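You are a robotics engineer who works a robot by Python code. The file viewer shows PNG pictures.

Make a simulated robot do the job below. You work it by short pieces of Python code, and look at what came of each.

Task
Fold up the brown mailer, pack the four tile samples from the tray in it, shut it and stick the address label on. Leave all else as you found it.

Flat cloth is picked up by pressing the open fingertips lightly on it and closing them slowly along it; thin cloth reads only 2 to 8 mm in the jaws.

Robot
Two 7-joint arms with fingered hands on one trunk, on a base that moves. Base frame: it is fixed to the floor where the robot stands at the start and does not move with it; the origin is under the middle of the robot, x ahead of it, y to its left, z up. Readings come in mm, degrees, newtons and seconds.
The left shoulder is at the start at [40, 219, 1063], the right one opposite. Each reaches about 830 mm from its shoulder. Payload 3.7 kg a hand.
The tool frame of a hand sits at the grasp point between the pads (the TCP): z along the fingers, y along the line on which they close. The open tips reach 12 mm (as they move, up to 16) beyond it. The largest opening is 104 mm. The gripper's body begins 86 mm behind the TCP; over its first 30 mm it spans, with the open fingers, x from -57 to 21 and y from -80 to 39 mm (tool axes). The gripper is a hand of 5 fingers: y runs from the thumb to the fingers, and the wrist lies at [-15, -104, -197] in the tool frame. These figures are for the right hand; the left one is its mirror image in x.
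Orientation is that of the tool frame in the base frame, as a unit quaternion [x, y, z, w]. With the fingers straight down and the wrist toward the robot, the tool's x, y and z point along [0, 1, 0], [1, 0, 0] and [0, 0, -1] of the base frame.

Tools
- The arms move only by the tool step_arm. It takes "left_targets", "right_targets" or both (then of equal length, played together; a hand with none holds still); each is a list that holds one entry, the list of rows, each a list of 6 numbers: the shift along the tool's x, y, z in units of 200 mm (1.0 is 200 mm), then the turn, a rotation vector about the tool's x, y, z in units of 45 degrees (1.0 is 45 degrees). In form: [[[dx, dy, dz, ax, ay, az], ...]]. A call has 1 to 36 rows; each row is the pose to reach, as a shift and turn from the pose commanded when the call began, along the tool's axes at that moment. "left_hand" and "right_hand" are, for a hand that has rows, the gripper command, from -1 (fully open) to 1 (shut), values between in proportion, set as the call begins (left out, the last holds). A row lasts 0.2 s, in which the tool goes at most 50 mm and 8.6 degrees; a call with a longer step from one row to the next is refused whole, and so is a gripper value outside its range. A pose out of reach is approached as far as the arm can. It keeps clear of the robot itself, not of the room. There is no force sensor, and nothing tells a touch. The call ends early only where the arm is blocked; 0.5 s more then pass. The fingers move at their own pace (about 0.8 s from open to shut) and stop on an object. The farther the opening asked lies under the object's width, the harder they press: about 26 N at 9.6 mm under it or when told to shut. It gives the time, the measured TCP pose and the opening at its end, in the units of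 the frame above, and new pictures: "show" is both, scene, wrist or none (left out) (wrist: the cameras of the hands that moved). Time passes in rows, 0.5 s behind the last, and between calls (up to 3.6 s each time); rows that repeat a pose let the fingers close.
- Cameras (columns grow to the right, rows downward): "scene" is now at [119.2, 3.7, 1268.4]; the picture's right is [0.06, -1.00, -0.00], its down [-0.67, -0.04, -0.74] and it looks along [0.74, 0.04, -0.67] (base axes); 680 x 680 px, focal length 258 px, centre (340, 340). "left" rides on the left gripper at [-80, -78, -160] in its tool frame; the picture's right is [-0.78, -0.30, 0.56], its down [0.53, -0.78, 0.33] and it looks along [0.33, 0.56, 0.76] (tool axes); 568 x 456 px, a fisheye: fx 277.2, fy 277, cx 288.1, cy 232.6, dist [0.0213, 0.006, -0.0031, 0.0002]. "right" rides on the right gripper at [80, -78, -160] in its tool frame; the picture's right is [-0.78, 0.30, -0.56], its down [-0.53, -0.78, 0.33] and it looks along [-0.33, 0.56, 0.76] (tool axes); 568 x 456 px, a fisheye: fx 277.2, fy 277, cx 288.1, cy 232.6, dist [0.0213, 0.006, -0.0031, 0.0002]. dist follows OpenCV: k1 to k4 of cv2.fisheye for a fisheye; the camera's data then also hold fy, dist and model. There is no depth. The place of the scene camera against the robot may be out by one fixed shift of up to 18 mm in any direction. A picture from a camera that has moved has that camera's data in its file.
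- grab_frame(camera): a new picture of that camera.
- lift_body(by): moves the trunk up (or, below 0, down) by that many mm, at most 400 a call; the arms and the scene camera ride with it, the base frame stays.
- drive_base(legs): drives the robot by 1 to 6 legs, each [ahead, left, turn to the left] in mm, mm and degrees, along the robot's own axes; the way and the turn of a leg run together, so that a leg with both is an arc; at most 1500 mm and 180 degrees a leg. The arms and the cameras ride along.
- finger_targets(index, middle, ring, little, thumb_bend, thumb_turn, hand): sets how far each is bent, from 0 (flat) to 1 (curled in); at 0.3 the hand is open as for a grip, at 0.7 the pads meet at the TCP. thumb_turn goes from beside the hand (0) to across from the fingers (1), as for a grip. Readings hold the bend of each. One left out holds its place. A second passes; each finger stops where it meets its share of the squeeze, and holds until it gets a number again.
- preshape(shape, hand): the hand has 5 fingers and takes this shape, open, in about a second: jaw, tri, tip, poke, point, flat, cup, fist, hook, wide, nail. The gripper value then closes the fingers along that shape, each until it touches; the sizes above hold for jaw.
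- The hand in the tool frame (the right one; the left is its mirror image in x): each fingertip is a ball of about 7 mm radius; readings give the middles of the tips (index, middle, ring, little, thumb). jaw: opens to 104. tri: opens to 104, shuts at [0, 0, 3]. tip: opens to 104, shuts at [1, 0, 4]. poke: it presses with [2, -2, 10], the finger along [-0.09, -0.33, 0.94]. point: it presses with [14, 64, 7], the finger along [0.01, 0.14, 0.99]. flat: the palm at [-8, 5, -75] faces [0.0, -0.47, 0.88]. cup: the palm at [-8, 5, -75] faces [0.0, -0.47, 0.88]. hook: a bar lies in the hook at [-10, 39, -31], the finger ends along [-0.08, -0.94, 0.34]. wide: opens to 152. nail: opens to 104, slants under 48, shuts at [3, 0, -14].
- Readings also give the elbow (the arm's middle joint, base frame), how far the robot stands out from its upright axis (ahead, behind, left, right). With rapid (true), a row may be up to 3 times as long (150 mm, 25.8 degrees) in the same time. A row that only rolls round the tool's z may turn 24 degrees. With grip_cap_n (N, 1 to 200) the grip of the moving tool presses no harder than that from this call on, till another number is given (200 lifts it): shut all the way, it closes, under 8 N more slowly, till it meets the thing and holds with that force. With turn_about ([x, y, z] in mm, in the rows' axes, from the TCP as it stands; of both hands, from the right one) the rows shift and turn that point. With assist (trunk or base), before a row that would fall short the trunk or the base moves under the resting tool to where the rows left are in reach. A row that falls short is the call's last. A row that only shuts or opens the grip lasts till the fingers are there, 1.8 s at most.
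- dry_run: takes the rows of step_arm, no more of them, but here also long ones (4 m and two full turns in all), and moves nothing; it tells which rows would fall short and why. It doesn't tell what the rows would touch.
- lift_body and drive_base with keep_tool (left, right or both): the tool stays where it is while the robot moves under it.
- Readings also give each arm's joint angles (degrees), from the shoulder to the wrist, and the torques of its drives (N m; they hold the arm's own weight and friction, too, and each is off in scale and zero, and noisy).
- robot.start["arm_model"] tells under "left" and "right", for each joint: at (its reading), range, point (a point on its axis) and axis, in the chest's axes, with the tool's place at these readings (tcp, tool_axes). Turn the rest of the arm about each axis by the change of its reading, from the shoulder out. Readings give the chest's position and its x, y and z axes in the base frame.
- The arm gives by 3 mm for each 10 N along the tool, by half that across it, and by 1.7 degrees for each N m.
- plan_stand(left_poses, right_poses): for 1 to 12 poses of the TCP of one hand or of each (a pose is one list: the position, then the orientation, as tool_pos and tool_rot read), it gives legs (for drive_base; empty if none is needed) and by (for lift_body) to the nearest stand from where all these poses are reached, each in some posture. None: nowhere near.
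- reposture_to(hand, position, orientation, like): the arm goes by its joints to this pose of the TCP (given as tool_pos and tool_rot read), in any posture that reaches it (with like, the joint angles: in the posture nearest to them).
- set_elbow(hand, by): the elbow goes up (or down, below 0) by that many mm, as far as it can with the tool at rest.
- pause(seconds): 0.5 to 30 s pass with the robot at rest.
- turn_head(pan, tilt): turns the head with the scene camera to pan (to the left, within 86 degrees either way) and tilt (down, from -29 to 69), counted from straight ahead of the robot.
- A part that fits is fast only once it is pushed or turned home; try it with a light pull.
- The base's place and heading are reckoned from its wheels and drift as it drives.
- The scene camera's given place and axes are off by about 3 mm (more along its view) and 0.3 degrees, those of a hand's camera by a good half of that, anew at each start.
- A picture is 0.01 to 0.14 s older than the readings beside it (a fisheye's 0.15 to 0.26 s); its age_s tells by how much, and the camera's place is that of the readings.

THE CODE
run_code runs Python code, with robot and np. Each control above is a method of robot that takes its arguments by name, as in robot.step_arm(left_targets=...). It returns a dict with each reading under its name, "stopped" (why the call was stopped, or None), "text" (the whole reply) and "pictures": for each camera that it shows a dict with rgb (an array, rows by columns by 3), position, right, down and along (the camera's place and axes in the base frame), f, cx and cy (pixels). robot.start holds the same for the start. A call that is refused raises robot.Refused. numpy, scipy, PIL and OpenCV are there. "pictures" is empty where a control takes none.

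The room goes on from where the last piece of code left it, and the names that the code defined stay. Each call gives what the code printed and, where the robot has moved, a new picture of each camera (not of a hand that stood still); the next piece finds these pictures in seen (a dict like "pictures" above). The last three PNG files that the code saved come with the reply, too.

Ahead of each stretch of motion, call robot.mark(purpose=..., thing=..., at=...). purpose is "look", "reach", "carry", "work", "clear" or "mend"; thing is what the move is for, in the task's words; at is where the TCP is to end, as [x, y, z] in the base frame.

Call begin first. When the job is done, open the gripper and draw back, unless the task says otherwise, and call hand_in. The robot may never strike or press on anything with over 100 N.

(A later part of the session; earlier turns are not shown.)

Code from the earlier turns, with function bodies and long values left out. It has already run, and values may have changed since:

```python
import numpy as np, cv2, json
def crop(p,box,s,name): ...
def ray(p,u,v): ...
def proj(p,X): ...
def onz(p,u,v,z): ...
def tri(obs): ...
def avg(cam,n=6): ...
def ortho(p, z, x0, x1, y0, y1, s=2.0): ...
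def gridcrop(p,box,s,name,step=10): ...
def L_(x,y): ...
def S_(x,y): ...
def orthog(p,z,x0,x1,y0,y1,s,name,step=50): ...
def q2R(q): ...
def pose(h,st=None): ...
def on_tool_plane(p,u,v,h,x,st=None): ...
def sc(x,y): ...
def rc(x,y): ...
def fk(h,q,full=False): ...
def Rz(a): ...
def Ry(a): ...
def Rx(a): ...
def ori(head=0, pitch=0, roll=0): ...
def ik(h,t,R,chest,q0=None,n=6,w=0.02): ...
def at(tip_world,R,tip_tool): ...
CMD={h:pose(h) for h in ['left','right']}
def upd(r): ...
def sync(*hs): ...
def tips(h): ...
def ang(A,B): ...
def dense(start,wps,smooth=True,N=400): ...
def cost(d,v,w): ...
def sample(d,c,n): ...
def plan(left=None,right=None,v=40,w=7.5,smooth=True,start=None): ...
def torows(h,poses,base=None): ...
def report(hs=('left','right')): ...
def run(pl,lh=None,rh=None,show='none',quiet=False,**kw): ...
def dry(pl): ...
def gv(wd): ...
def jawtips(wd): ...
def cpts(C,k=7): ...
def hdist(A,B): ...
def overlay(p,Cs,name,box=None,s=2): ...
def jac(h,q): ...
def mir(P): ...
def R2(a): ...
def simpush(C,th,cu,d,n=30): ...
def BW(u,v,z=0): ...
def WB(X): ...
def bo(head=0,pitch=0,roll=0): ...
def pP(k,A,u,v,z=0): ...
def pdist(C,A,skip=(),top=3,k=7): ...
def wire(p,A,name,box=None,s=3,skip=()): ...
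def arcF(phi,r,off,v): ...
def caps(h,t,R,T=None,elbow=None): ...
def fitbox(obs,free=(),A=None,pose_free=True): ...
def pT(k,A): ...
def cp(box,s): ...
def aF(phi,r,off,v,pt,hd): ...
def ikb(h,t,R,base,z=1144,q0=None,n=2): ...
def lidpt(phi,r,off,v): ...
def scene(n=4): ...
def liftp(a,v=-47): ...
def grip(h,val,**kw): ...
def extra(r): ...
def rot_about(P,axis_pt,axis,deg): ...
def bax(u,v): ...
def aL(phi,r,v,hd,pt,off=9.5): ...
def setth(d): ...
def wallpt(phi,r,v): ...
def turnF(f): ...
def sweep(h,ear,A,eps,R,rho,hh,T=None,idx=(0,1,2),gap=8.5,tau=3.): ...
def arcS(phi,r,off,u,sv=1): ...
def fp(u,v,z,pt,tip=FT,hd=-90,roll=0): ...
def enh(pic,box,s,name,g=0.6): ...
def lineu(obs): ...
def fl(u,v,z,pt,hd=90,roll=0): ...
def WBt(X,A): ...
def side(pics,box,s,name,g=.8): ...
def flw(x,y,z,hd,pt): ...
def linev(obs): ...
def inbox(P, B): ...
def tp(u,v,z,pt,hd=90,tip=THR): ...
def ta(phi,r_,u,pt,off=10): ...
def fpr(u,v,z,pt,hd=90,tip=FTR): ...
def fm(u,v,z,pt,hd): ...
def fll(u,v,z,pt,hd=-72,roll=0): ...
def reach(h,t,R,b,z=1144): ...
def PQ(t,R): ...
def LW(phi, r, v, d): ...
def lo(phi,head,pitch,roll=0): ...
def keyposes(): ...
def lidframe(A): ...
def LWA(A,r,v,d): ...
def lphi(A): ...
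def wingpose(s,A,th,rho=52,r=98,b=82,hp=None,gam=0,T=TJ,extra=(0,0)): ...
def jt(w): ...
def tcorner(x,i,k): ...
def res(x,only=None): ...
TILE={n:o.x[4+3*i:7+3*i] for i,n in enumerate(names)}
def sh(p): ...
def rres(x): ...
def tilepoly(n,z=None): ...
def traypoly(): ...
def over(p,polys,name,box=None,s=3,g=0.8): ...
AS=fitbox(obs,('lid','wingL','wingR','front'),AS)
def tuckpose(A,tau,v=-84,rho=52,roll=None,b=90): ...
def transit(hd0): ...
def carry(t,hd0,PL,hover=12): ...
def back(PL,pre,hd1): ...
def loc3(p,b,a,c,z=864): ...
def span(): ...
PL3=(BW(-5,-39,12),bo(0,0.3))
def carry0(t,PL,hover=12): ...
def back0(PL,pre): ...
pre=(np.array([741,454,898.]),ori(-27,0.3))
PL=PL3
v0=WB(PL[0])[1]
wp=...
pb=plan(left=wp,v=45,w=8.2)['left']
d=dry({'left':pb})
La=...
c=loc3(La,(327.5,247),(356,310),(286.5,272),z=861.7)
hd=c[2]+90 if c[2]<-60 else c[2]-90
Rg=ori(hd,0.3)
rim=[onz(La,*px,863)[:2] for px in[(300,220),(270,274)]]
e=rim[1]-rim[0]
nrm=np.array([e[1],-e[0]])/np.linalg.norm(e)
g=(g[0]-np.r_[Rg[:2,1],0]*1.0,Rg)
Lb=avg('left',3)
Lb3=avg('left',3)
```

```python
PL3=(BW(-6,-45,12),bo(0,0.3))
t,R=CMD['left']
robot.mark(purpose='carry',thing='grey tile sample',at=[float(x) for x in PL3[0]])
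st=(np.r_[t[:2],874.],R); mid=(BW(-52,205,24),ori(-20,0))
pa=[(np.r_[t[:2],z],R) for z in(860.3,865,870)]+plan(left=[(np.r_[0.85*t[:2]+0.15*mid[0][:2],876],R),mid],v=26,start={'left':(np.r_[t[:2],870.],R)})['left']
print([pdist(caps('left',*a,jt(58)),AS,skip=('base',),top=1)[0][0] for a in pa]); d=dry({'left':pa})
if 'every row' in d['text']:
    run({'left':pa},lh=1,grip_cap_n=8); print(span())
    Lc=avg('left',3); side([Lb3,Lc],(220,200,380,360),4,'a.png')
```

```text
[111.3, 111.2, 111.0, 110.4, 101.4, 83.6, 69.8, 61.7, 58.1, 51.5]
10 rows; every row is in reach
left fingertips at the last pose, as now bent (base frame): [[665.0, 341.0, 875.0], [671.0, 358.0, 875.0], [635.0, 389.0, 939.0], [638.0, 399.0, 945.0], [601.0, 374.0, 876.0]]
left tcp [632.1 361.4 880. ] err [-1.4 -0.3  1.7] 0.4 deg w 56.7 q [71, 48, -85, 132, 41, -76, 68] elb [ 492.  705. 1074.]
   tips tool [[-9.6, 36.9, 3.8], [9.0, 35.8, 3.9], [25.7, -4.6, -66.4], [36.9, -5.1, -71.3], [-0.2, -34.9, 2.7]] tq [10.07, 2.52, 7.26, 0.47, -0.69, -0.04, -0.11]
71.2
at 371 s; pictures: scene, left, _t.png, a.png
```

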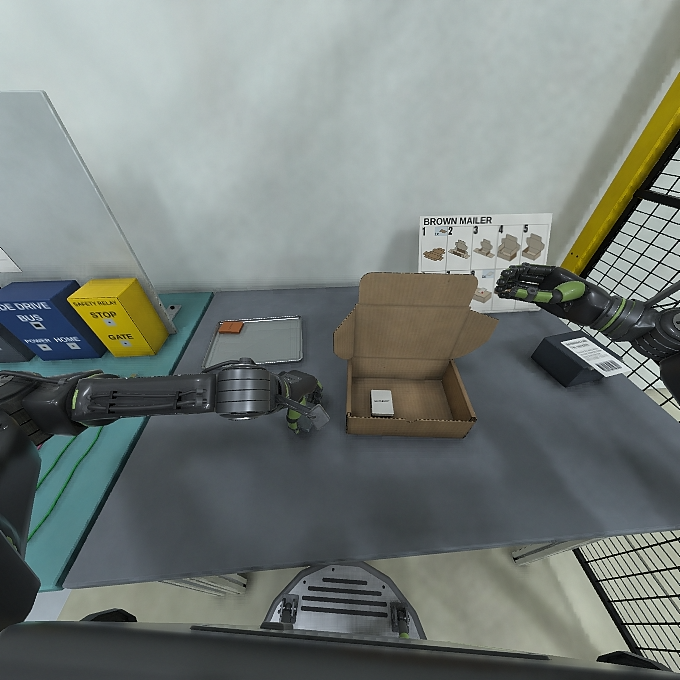

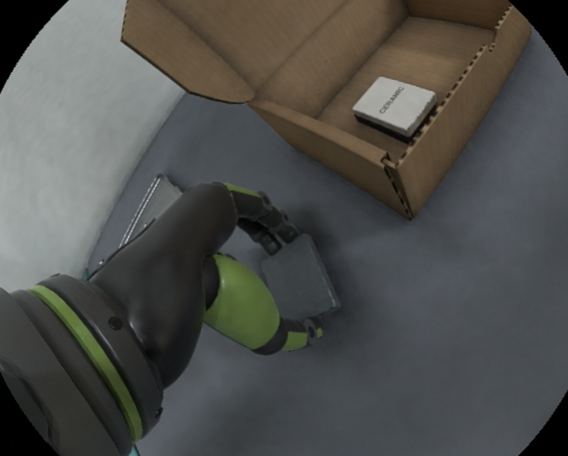

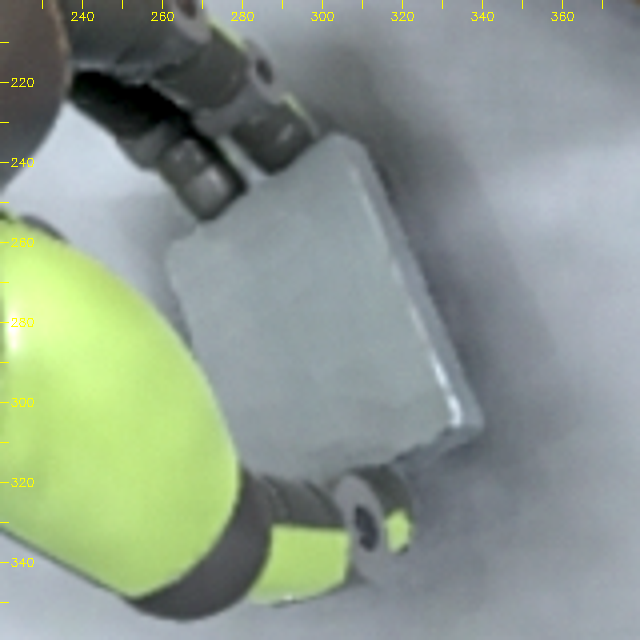

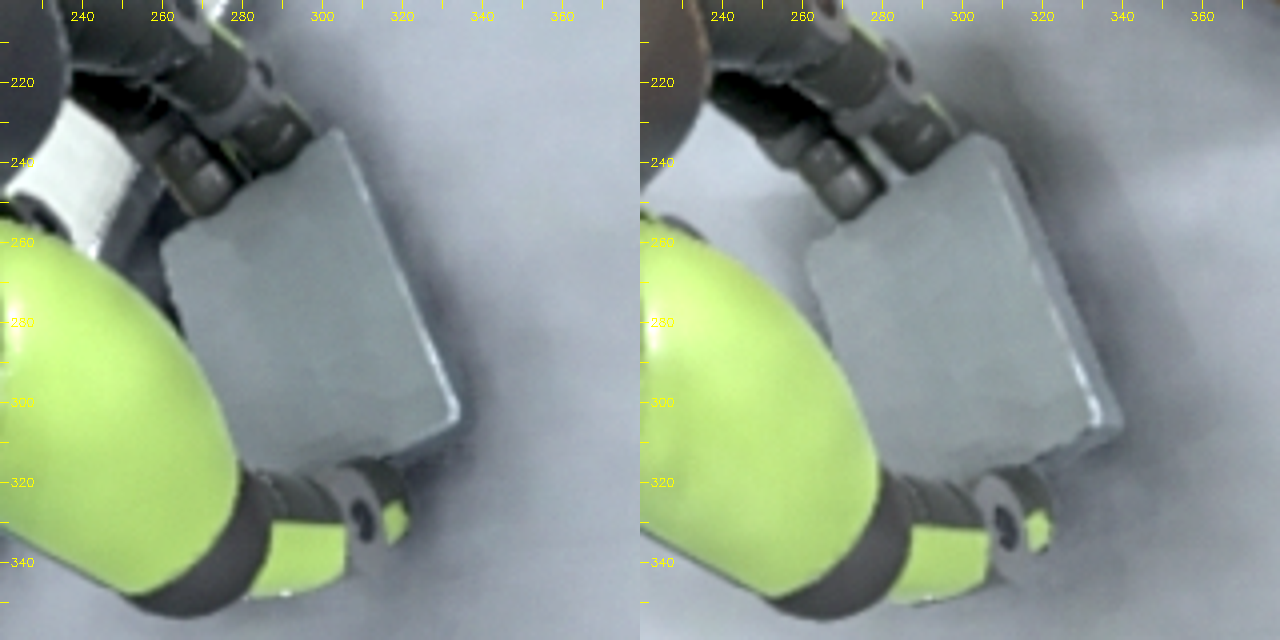

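```python
wp=[(BW(-56,192,72),ori(-19,-2)),(BW(-56,160,104),ori(-16,-3)),(BW(-54,95,106),bo(-10,-3)),(BW(-24,5,80),bo(-2,-1)),(PL3[0]+[-1,4,32],PL3[1]),(PL3[0]+[0,0,11],PL3[1])]
pa=plan(left=wp,v=33)['left']+[(PL3[0]+[0,0,4],PL3[1]),PL3]
Tt=jt(58); Tt[2]=[-25,-5,-60]; Tt[3]=[-36,-5,-66]
print([(tuple(WB(a[0])[1:].round()),pdist(caps('left',*a,Tt),AS,skip=('base',),top=1)[0][0]) for a in pa]); d=dry({'left':pa})
if 'every row' in d['text']:
    robot.mark(purpose='carry',thing='grey tile sample',at=[float(x) for x in PL3[0]])
    run({'left':pa}); print(span(),WB(tips('left')).round(1))
```

```text
[((np.float64(203.0), np.float64(38.0)), 49.9), ((np.float64(195.0), np.float64(65.0)), 44.4), ((np.float64(178.0), np.float64(92.0)), 27.7), ((np.float64(150.0), np.float64(105.0)), 16.2), ((np.float64(117.0), np.float64(106.0)), 12.2), ((np.float64(85.0), np.float64(106.0)), 22.8), ((np.float64(54.0), np.float64(99.0)), 15.8), ((np.float64(25.0), np.float64(89.0)), 10.7), ((np.float64(-3.0), np.float64(76.0)), 15.7), ((np.float64(-29.0), np.float64(60.0)), 24.2), ((np.float64(-43.0), np.float64(37.0)), 27.1), ((np.float64(-45.0), np.float64(23.0)), 25.8), ((np.float64(-45.0), np.float64(16.0)), 25.3), ((np.float64(-45.0), np.float64(12.0)), 24.9)]
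14 rows; every row is in reach
left fingertips at the last pose, as now bent (base frame): [[717.0, 104.0, 864.0], [716.0, 122.0, 864.0], [675.0, 139.0, 934.0], [675.0, 150.0, 939.0], [644.0, 112.0, 865.0]]
left tcp [678.7 109.9 873.1] err [-1.2 -1.9  6.8] 0.5 deg w 25.5 q [77, -7, -91, 87, 40, -92, 94] elb [ 577.  423. 1075.]
   tips tool [[-9.0, 21.4, 4.4], [8.8, 17.4, 3.8], [25.3, -6.8, -55.8], [36.7, -7.8, -61.9], [-0.9, -19.6, 3.4]] tq [6.65, 1.36, 2.43, -1.86, 0.19, -0.51, -0.25]
39.0 [[ 14.1 -55.9  14.5]
 [ 10.2 -38.1  15. ]
 [-14.1 -21.2  74.4]
 [-15.1  -9.7  80.4]
 [-26.8 -47.7  15.4]]
at 374 s; pictures: scene, left
```

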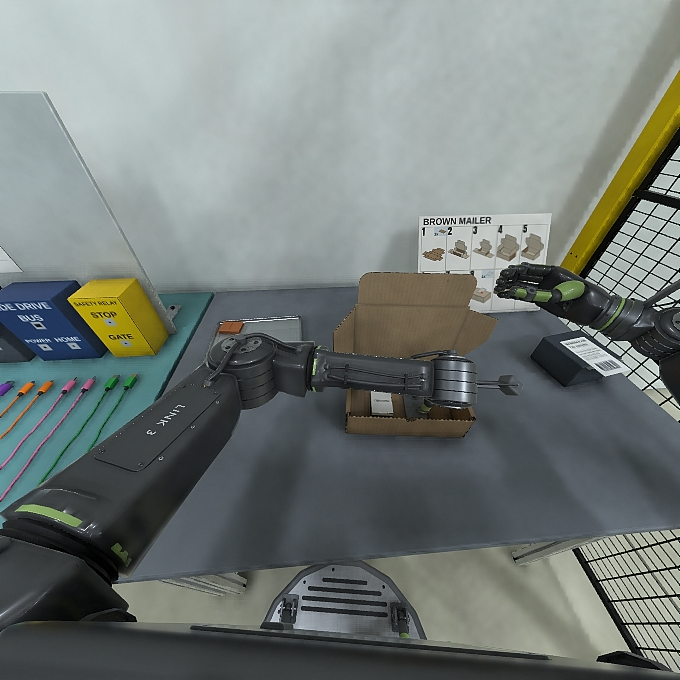

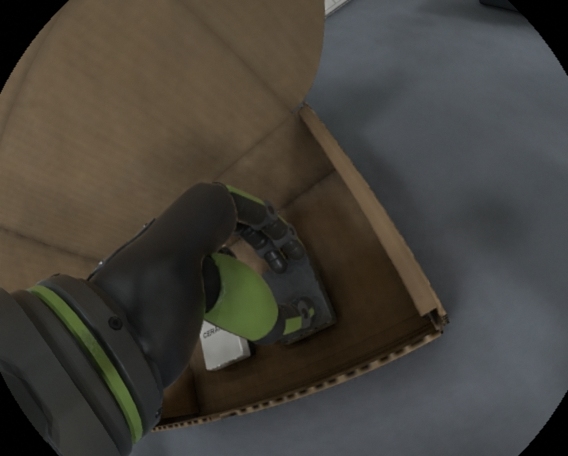

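```python
c=TILE['orange']; Ro=ori(c[2],0.3); preO=(np.array([c[0]-2,c[1],890.]),Ro)
t,R=CMD['left']; v0=WB(t)[1]
wp=[(t+[0,0,40],R),(BW(-20,v0*0.6+16,98),bo(-2,-1)),(BW(-42,110,110),bo(-10,-3)),(BW(-38,205,106),ori(-18,-3)),(BW(35,310,92),ori(-16,-2)),preO]
pb=[(t+[0,0,12],R)]+plan(left=wp,v=45,w=8.2,start={'left':(t+[0,0,12],R)})['left']
Tt=jt(16); Tt[2]=[-25,-5,-60]; Tt[3]=[-36,-5,-66]
print(len(pb),[pdist(caps('left',*a,Tt),AS,skip=('base',),top=1)[0][0] for a in pb]); d=dry({'left':pb+[(preO[0]-[0,0,22],Ro)]})
if 'every row' in d['text']:
    robot.mark(purpose='reach',thing='orange tile sample',at=[float(x) for x in preO[0]-[0,0,20]])
    run({'left':pb},lh=gv(16),grip_cap_n=26)
    La=avg('left',5); S18=scene(6); over(La,[tilepoly('orange',864),traypoly()],'a.png',(200,150,440,390),4); enh(S18,(335,345,485,445),7,'b.png',g=0.7)
```

```text
19 [32.3, 36.5, 41.2, 41.8, 37.0, 28.5, 14.4, 19.5, 39.5, 68.8, 100.3, 123.9, 129.2, 141.9, 160.2, 181.1, 206.0, 229.6, 243.0]
20 rows; every row is in reach
left fingertips at the last pose, as now bent (base frame): [[949.0, 626.0, 863.0], [943.0, 644.0, 863.0], [919.0, 660.0, 923.0], [918.0, 671.0, 929.0], [907.0, 635.0, 864.0]]
left tcp [925.4 634.7 887.6] err [-1.3  0.8 -2.4] 0.7 deg w 15.8 q [78, 40, -75, 48, 73, -52, 10] elb [ 524.  667. 1099.]
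   tips tool [[-8.9, 15.2, 3.9], [9.2, 14.6, 4.0], [24.6, -7.0, -54.8], [36.7, -7.8, -61.9], [0.3, -15.6, 2.8]] tq [14.37, 3.06, 5.33, -0.2, -0.08, 0.4, -0.07]
at 378 s; pictures: scene, left, a.png, b.png
```

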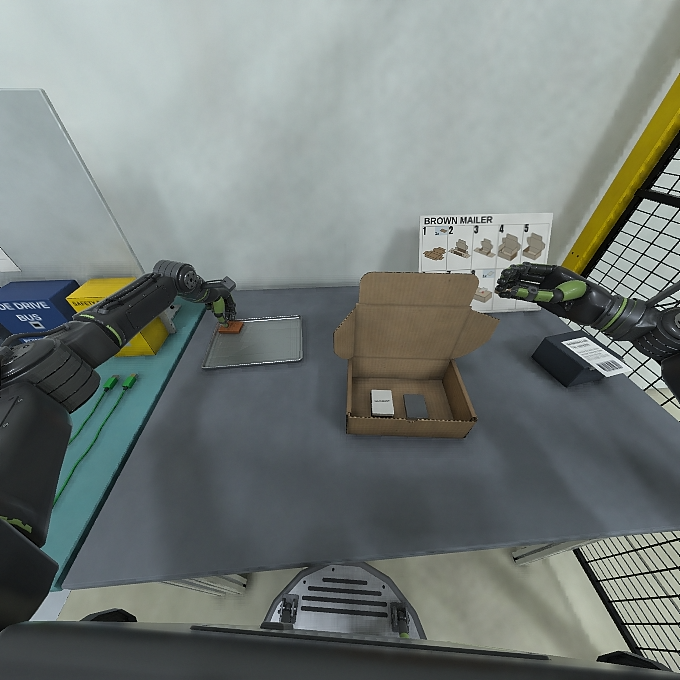

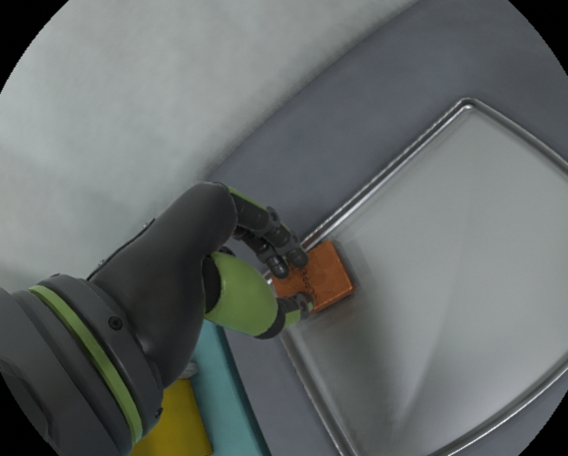

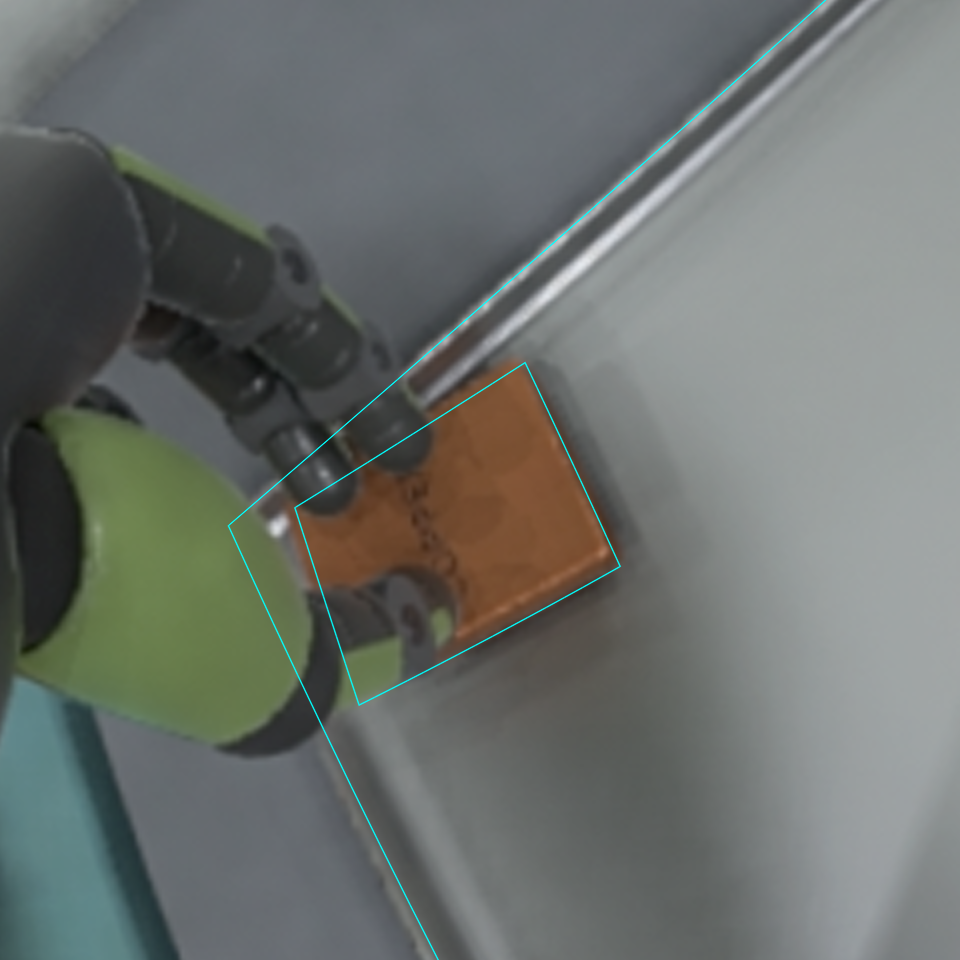

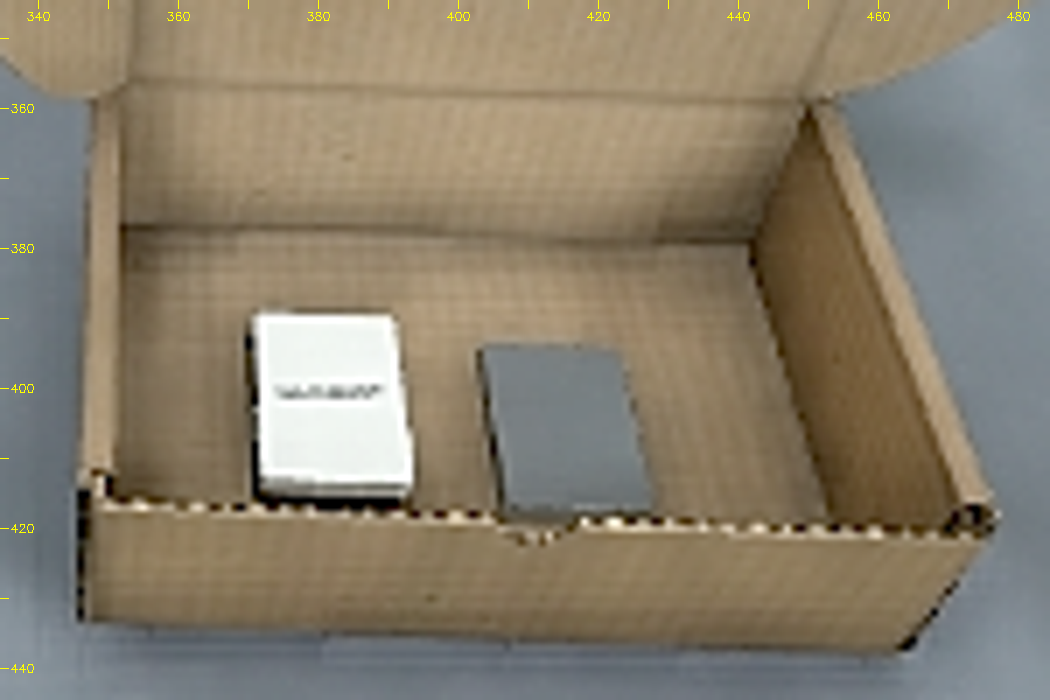

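```python
o0=np.array([931.,635.]); o1=np.array([848.,462.]); zc=871.3
rows=[(np.r_[o0,z],Ro) for z in(880,874,zc,zc)]+[(np.r_[o0+(o1-o0)*f+np.array([-4,2])*min(1,f*8),zc],Ro) for f in(.04,.12,.22)]
robot.mark(purpose='work',thing='orange tile sample',at=[848.,462.,871.])
run({'left':rows})
Lb=avg('left',3); TILE['orange'][:2]=CMD['left'][0][:2]; over(Lb,[tilepoly('orange',864),traypoly()],'a.png',(160,60,568,456),2.5)
```

```text
left tcp [910.5 600.5 873.7] err [1.8 1.6 2.4] 0.4 deg w 16.2 q [77, 42, -79, 59, 68, -51, 22] elb [ 515.  683. 1091.]
   tips tool [[-8.9, 15.2, 3.9], [9.3, 13.9, 2.5], [24.6, -7.0, -54.8], [36.7, -7.8, -61.9], [0.3, -15.6, 2.8]] tq [10.93, 1.57, 4.35, -0.71, 0.3, -0.43, -0.13]
at 380 s; pictures: scene, left, a.png
```

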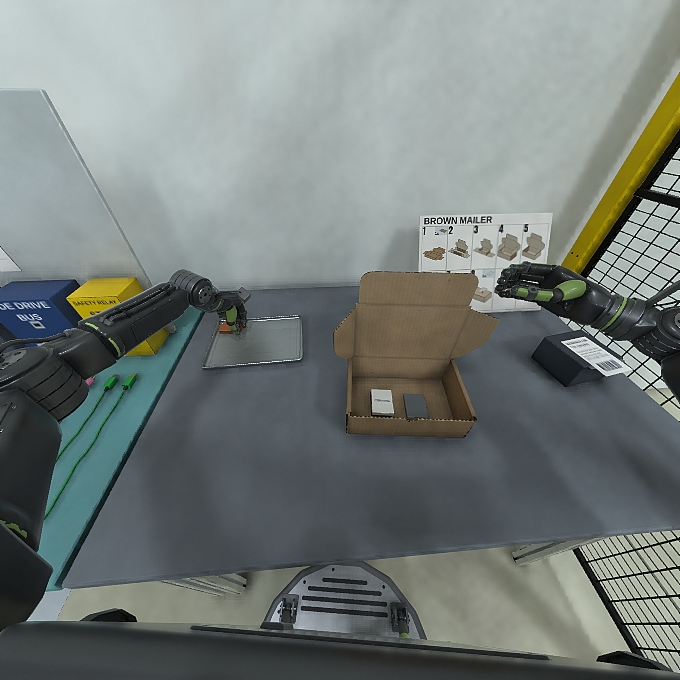

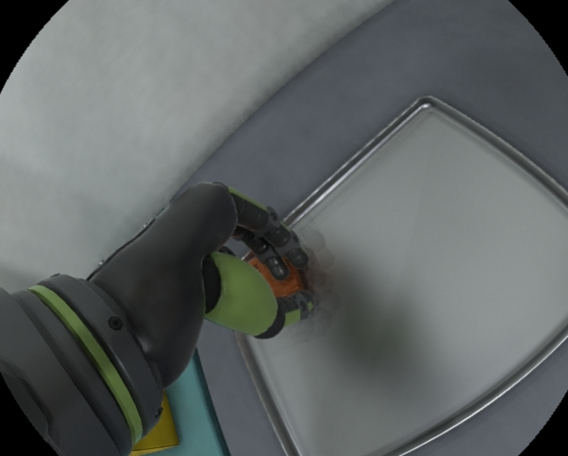

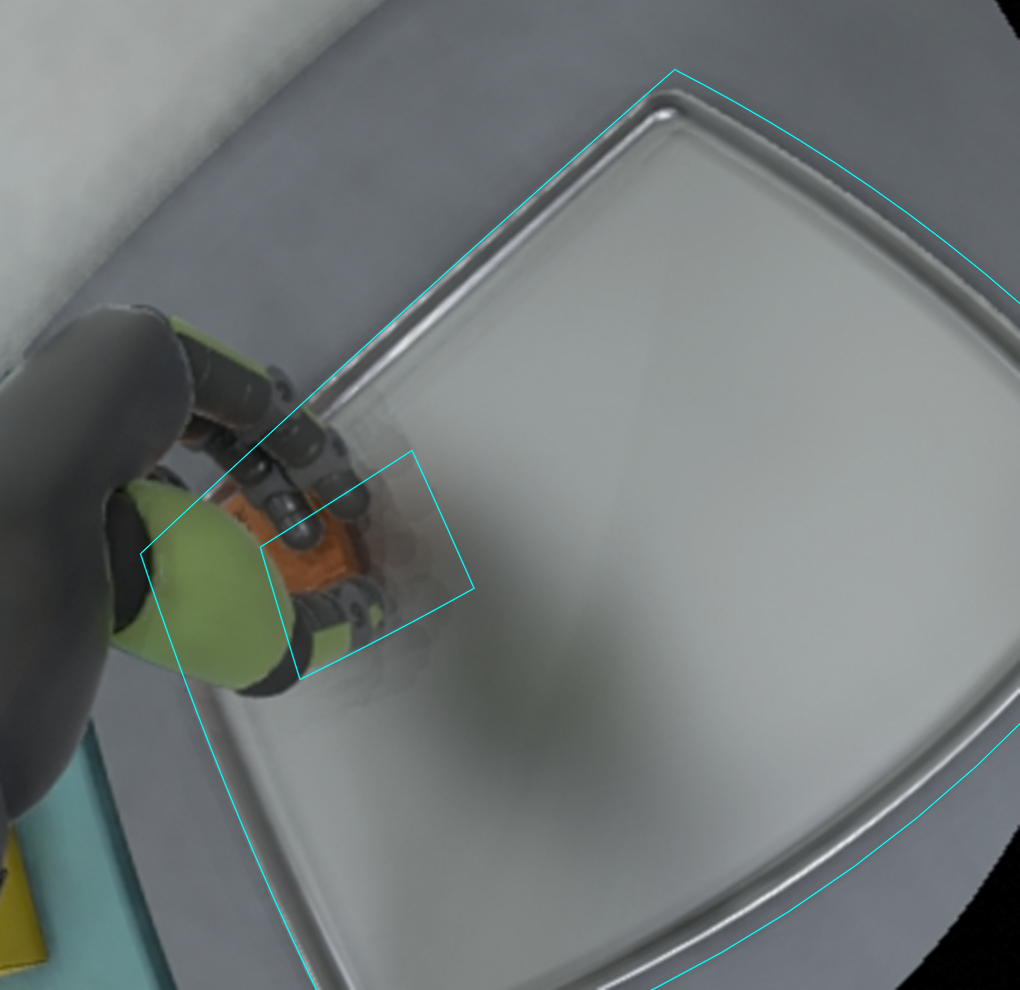

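```python
t,R=CMD['left']; preH=(np.array([921.,628.,886.]),Ro)
robot.mark(purpose='mend',thing='orange tile sample',at=[922.,628.,866.])
run({'left':[(np.r_[t[:2],878],R),(np.r_[t[:2]*.7+preH[0][:2]*.3,885],R)]},quiet=True)
run({'left':[(np.r_[t[:2]*.2+preH[0][:2]*.8,886],R),preH]},lh=gv(60))
La=avg('left',6); enh(La,(235,200,385,350),7,'a.png',g=0.8)
```

```text
left tcp [919.2 629.2 885.7] err [-1.8  1.2 -0.3] 0.3 deg w 59.4 q [78, 41, -77, 52, 72, -52, 13] elb [ 520.  676. 1099.]
   tips tool [[-8.9, 37.4, 3.2], [9.6, 37.0, 4.5], [24.6, -7.0, -54.8], [36.7, -7.8, -61.9], [-0.1, -37.8, 2.8]] tq [14.27, 3.08, 5.48, -0.24, -0.17, 0.34, -0.06]
at 382 s; pictures: scene, left, a.png
```

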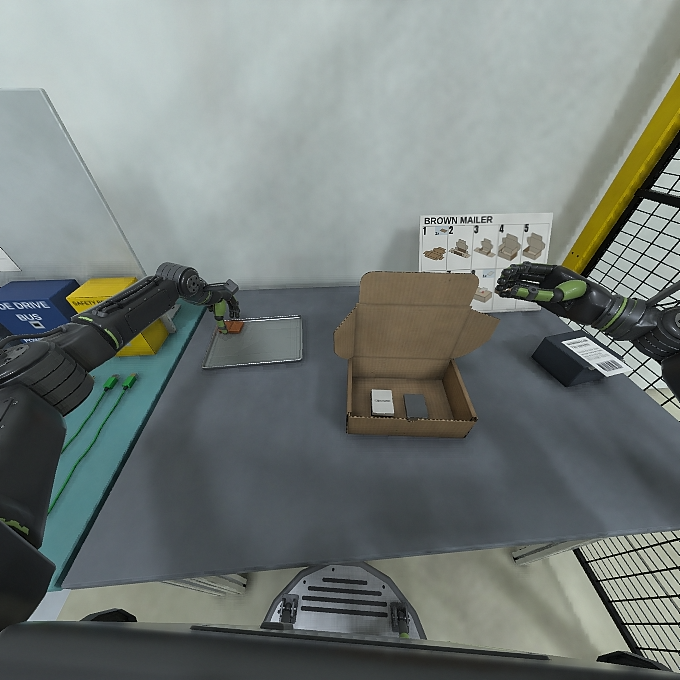

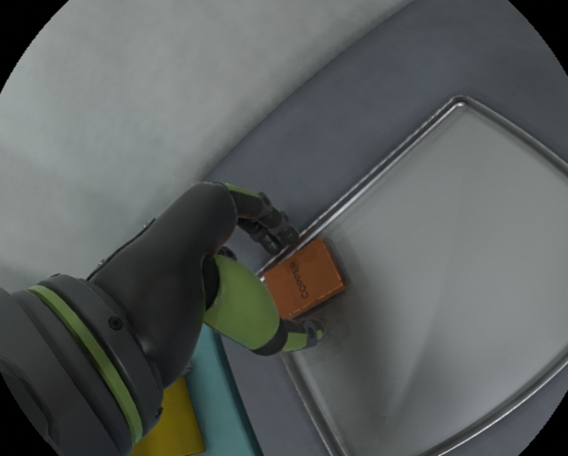

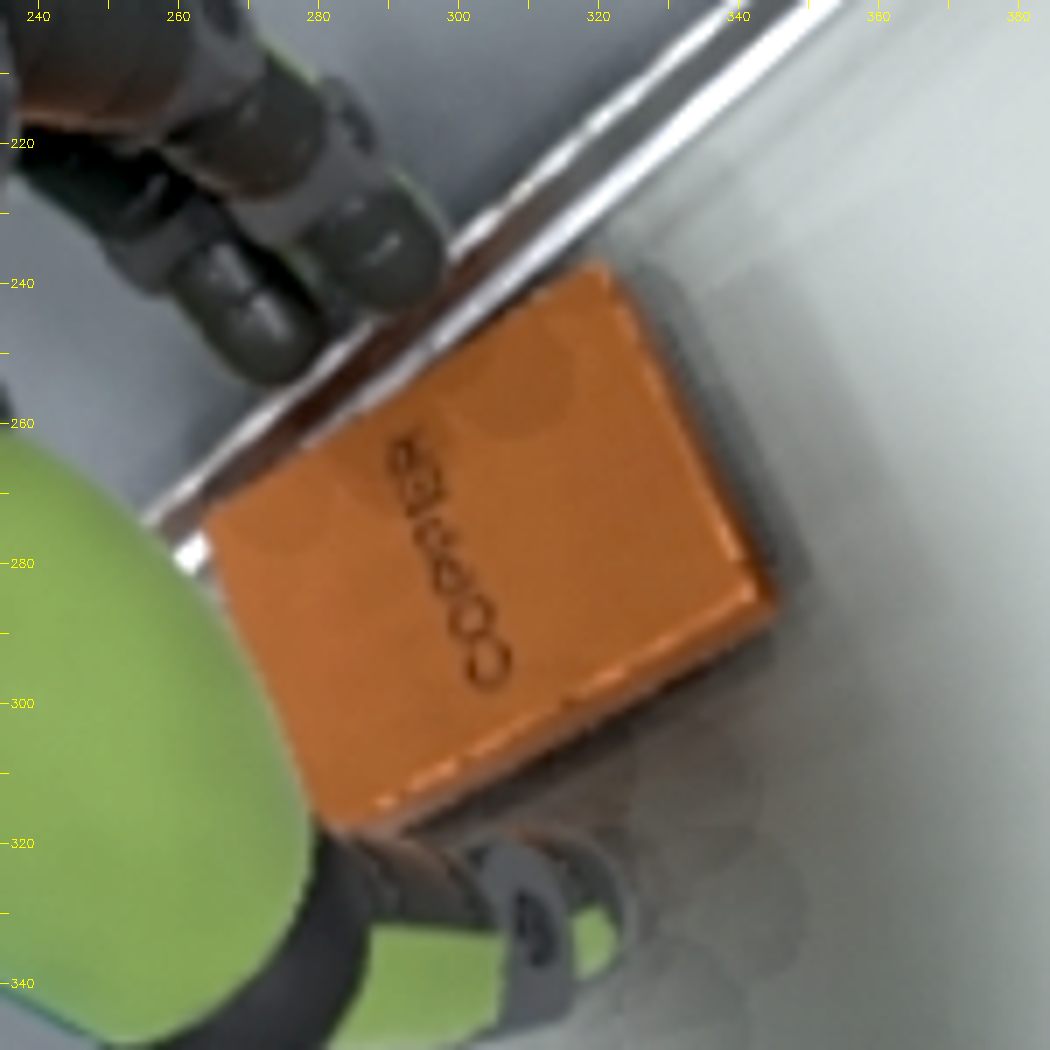

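```python
c=loc3(La,(343,284),(281,319),(320,235.5),z=863.5); TILE['orange']=c; print(c)
for z in(863.5,860.5):
    print(z,'edge',[onz(La,*px,863.5)[:2].round(1) for px in[(320,235.5),(263,273.5)]],'rim',[onz(La,*px,z)[:2].round(1) for px in[(320,217),(300,234),(280,252),(256,274)]])
print(tips('left').round(1))
```

```text
sides 57.9 45.0 1.1 1.4
[932.0359269  630.65386141   1.28046725]
863.5 edge [array([955.1, 602.3]), array([953.8, 663.1])] rim [array([970. , 595.8]), array([967. , 617.6]), array([962.9, 640.7]), array([957.2, 670.4])]
860.5 edge [array([955.1, 602.3]), array([953.8, 663.1])] rim [array([972.1, 596.6]), array([969. , 618.7]), array([964.9, 642.2]), array([959.1, 672.4])]
[[956.7 620.5 882.7]
 [956.2 639.  881.3]
 [911.8 654.  940.4]
 [910.9 666.1 947.4]
 [881.4 628.9 882.7]]
at 382 s; pictures: none, as the robot has not moved
```

```python
Ro=ori(1.3,0.3); x0=960.8-37.2; y0=c[1]-0.3
rows=[(np.array([x0+dx,y0,z]),Ro) for dx,z in((0,879),(0,872),(0,869),(-2,868),(-6,866.5),(-11,865),(-16,864.5),(-19,864.5),(-16,863))]
robot.mark(purpose='work',thing='orange tile sample',at=[float(x) for x in rows[-1][0]])
run({'left':rows}); print(tips('left').round(1))
Lb=avg('left',5); enh(Lb,(235,200,385,350),7,'a.png',g=0.8)
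```

```text
left tcp [908.5 630.2 865.6] err [ 0.9 -0.2  2.6] 0.3 deg w 61.3 q [75, 44, -77, 56, 69, -50, 18] elb [ 511.  689. 1090.]
   tips tool [[-8.9, 37.4, 3.2], [8.0, 37.4, 3.9], [24.6, -7.0, -54.8], [36.7, -7.8, -61.9], [0.0, -38.9, 3.7]] tq [10.92, 2.89, 4.47, -1.16, 0.0, -0.36, -0.18]
[[946.1 622.1 862.7]
 [945.7 639.  861.9]
 [900.6 654.9 920.2]
 [899.4 667.  927.3]
 [869.6 629.3 861.6]]
at 384 s; pictures: scene, left, a.png
```

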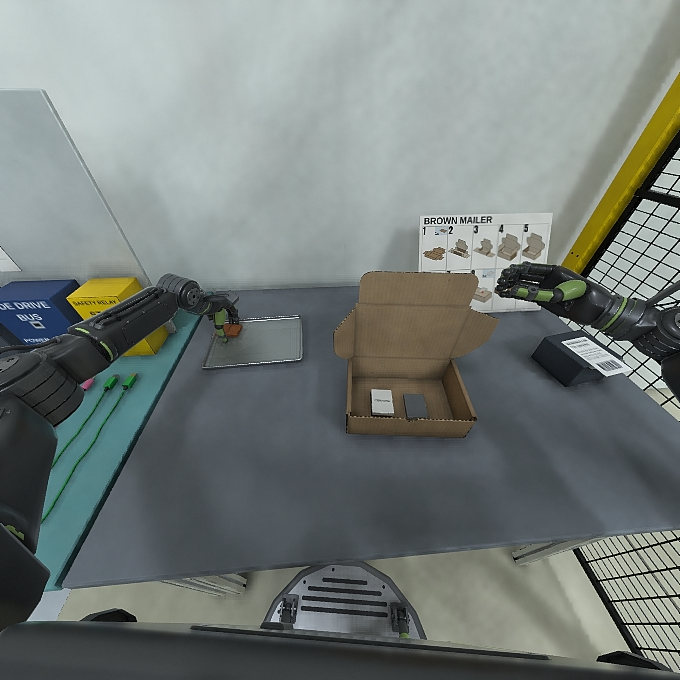

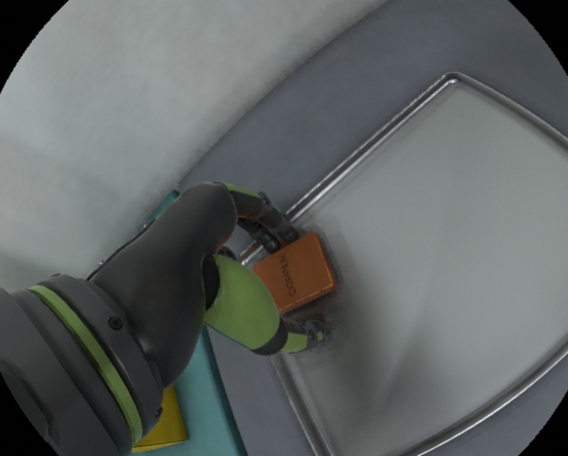

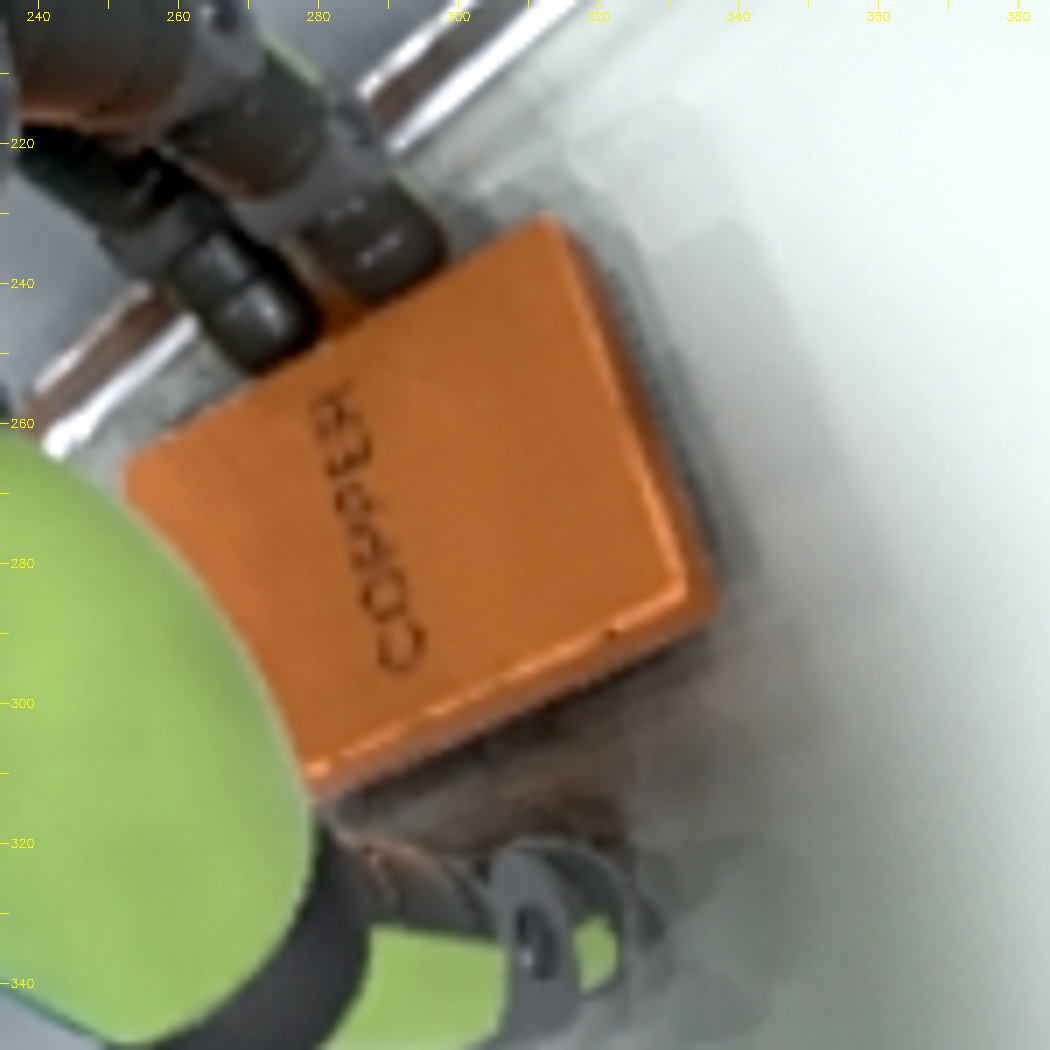

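```python
t,R=CMD['left']
run({'left':[(t+[2,0,-1.5],R)]*3},lh=1,grip_cap_n=26,quiet=True); print(span())
for i in range(2):
    if span()>59.5: grip('left',1,grip_cap_n=26); print(span())
report(['left']); print(tips('left').round(1))
Lb3=avg('left',4); side([Lb,Lb3],(220,200,380,360),4,'a.png')
print(loc3(Lb3,(333,284),(277,311),(313,230),z=863.5))
```

```text
72.1
left width 45.9 [[-8.1, 28.0, 2.9], [8.2, 28.9, 2.9], [25.3, -7.0, -56.3], [36.3, -8.6, -64.4], [-0.1, -27.0, 2.0]] None
55.4
left tcp [908.7 629.7 864.4] err [-0.9 -0.7  2.9] 0.5 deg w 45.9 q [75, 43, -77, 54, 70, -50, 16] elb [ 513.  684. 1086.]
   tips tool [[-8.1, 28.0, 2.9], [8.2, 28.9, 2.9], [25.3, -7.0, -56.3], [36.3, -8.6, -64.4], [-0.1, -27.0, 2.0]] tq [10.38, 2.06, 3.88, -1.14, -0.07, 0.04, -0.21]
[[936.9 622.3 861.5]
 [937.4 638.6 861.4]
 [901.1 655.1 920.6]
 [899.3 666.  928.7]
 [881.7 628.9 862.4]]
sides 46.7 43.9 -1.9 -1.7
[918.34723231 627.44717403  -1.80866998]
at 386 s; pictures: scene, left, _t.png, a.png
```

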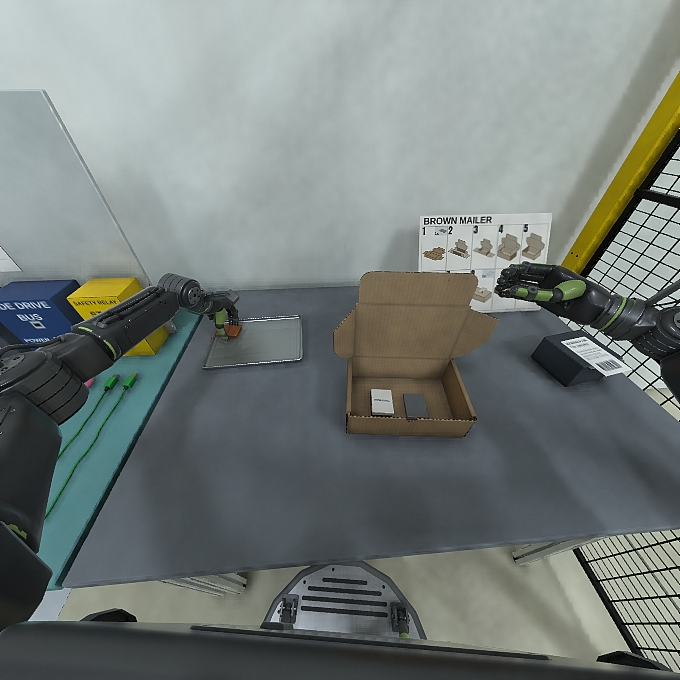

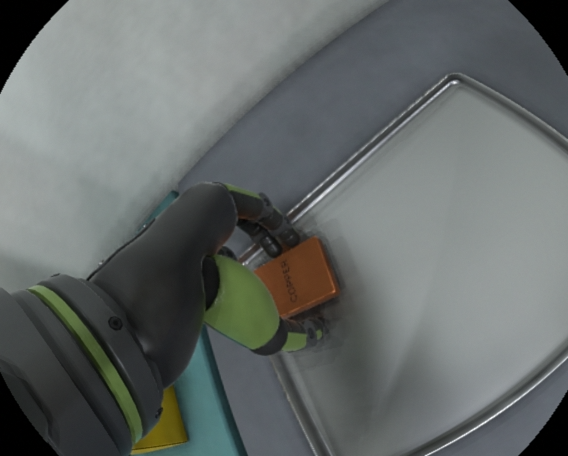

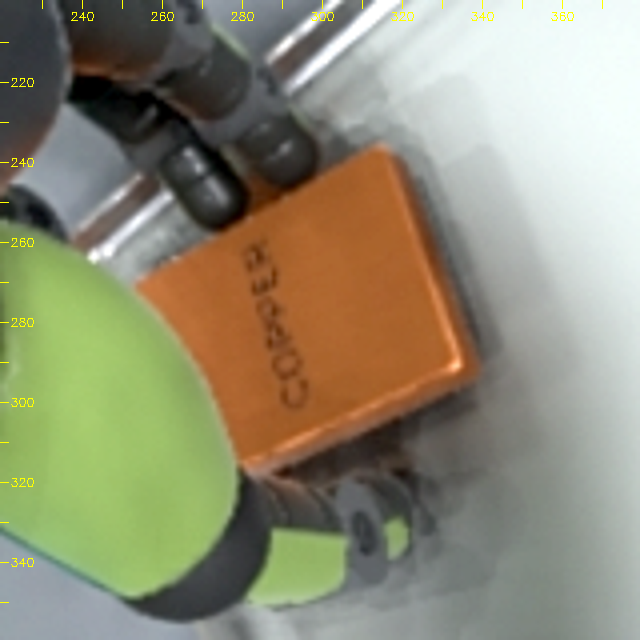

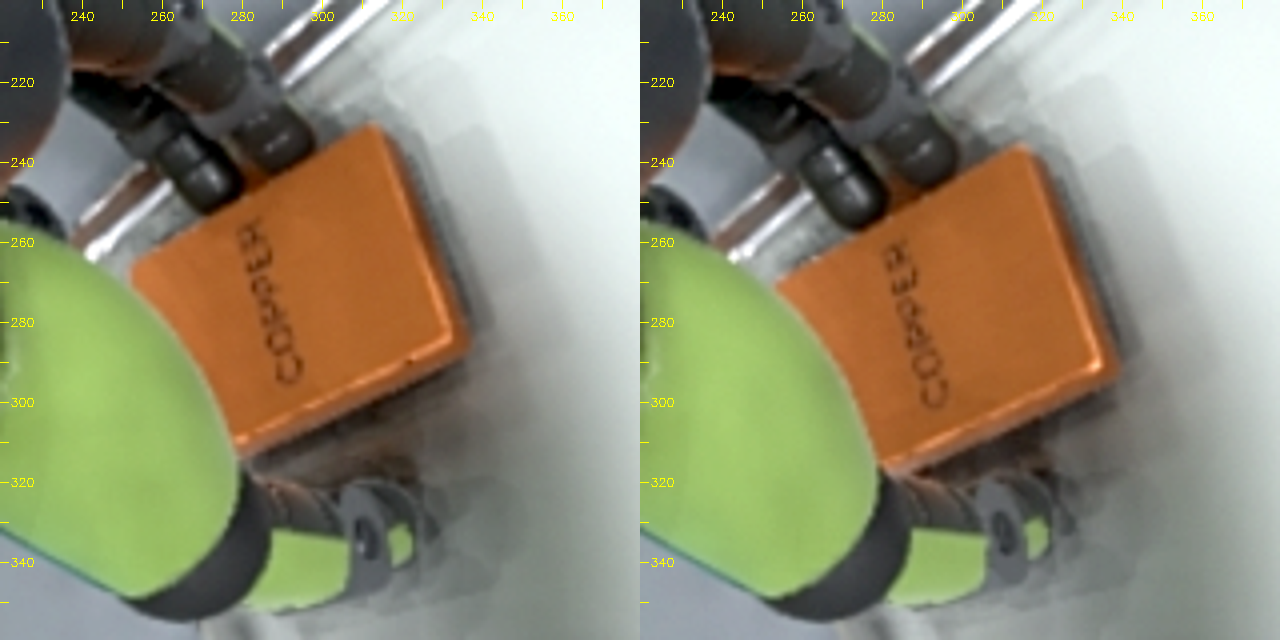

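```python
r=robot.grab_frame(camera='left'); p=r['pictures']['left']; print({k:v for k,v in p.items() if k in('age_s',)}, r.get('time_s'), r.get('left_fingertips'))
Lb4=avg('left',3); side([Lb3,Lb4],(220,200,380,360),4,'a.png')
```

```text
{'age_s': 0.199} None None
at 386 s; pictures: _t.png, a.png
```

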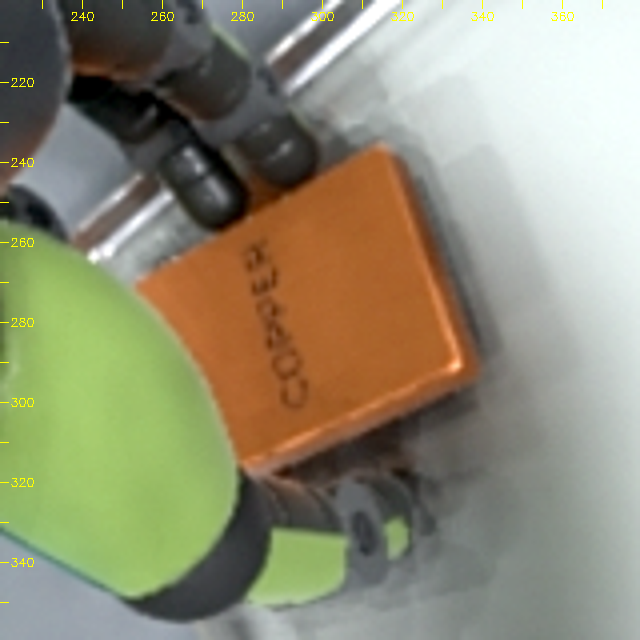

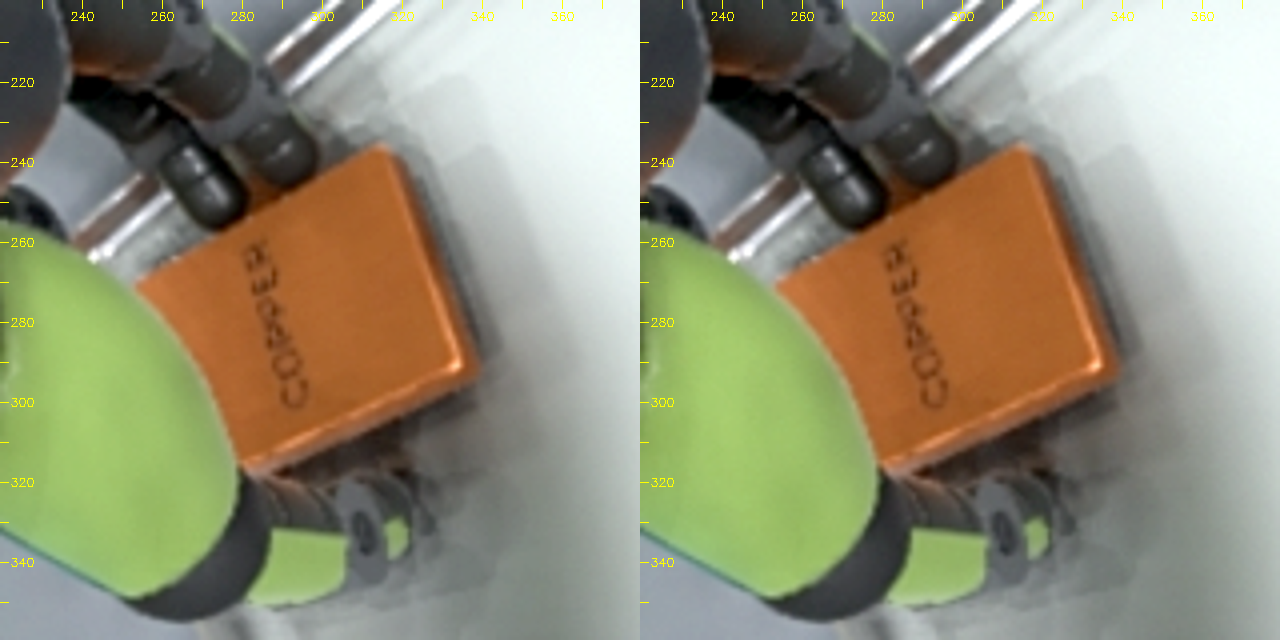

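```python
run({'left':[CMD['left']]},lh=1,grip_cap_n=5.5); print(span(),tips('left').round(1))
Lb4=avg('left',3); side([Lb3,Lb4],(220,200,380,360),4,'a.png')
```

```text
left tcp [909.9 630.6 865.5] err [0.3 0.2 4. ] 0.3 deg w 42.2 q [75, 43, -77, 55, 70, -50, 16] elb [ 513.  684. 1086.]
   tips tool [[-7.7, 27.9, 3.9], [8.6, 28.5, 3.4], [23.7, -6.8, -63.2], [35.8, -6.7, -69.6], [-0.1, -27.0, 2.0]] tq [9.26, 2.64, 3.48, -0.43, -0.01, -0.33, -0.13]
55.2 [[938.  623.6 861.7]
 [938.2 639.9 862.2]
 [902.2 654.4 928.6]
 [901.9 666.5 934.9]
 [882.9 629.8 863.4]]
at 386 s; pictures: scene, left, _t.png, a.png
```

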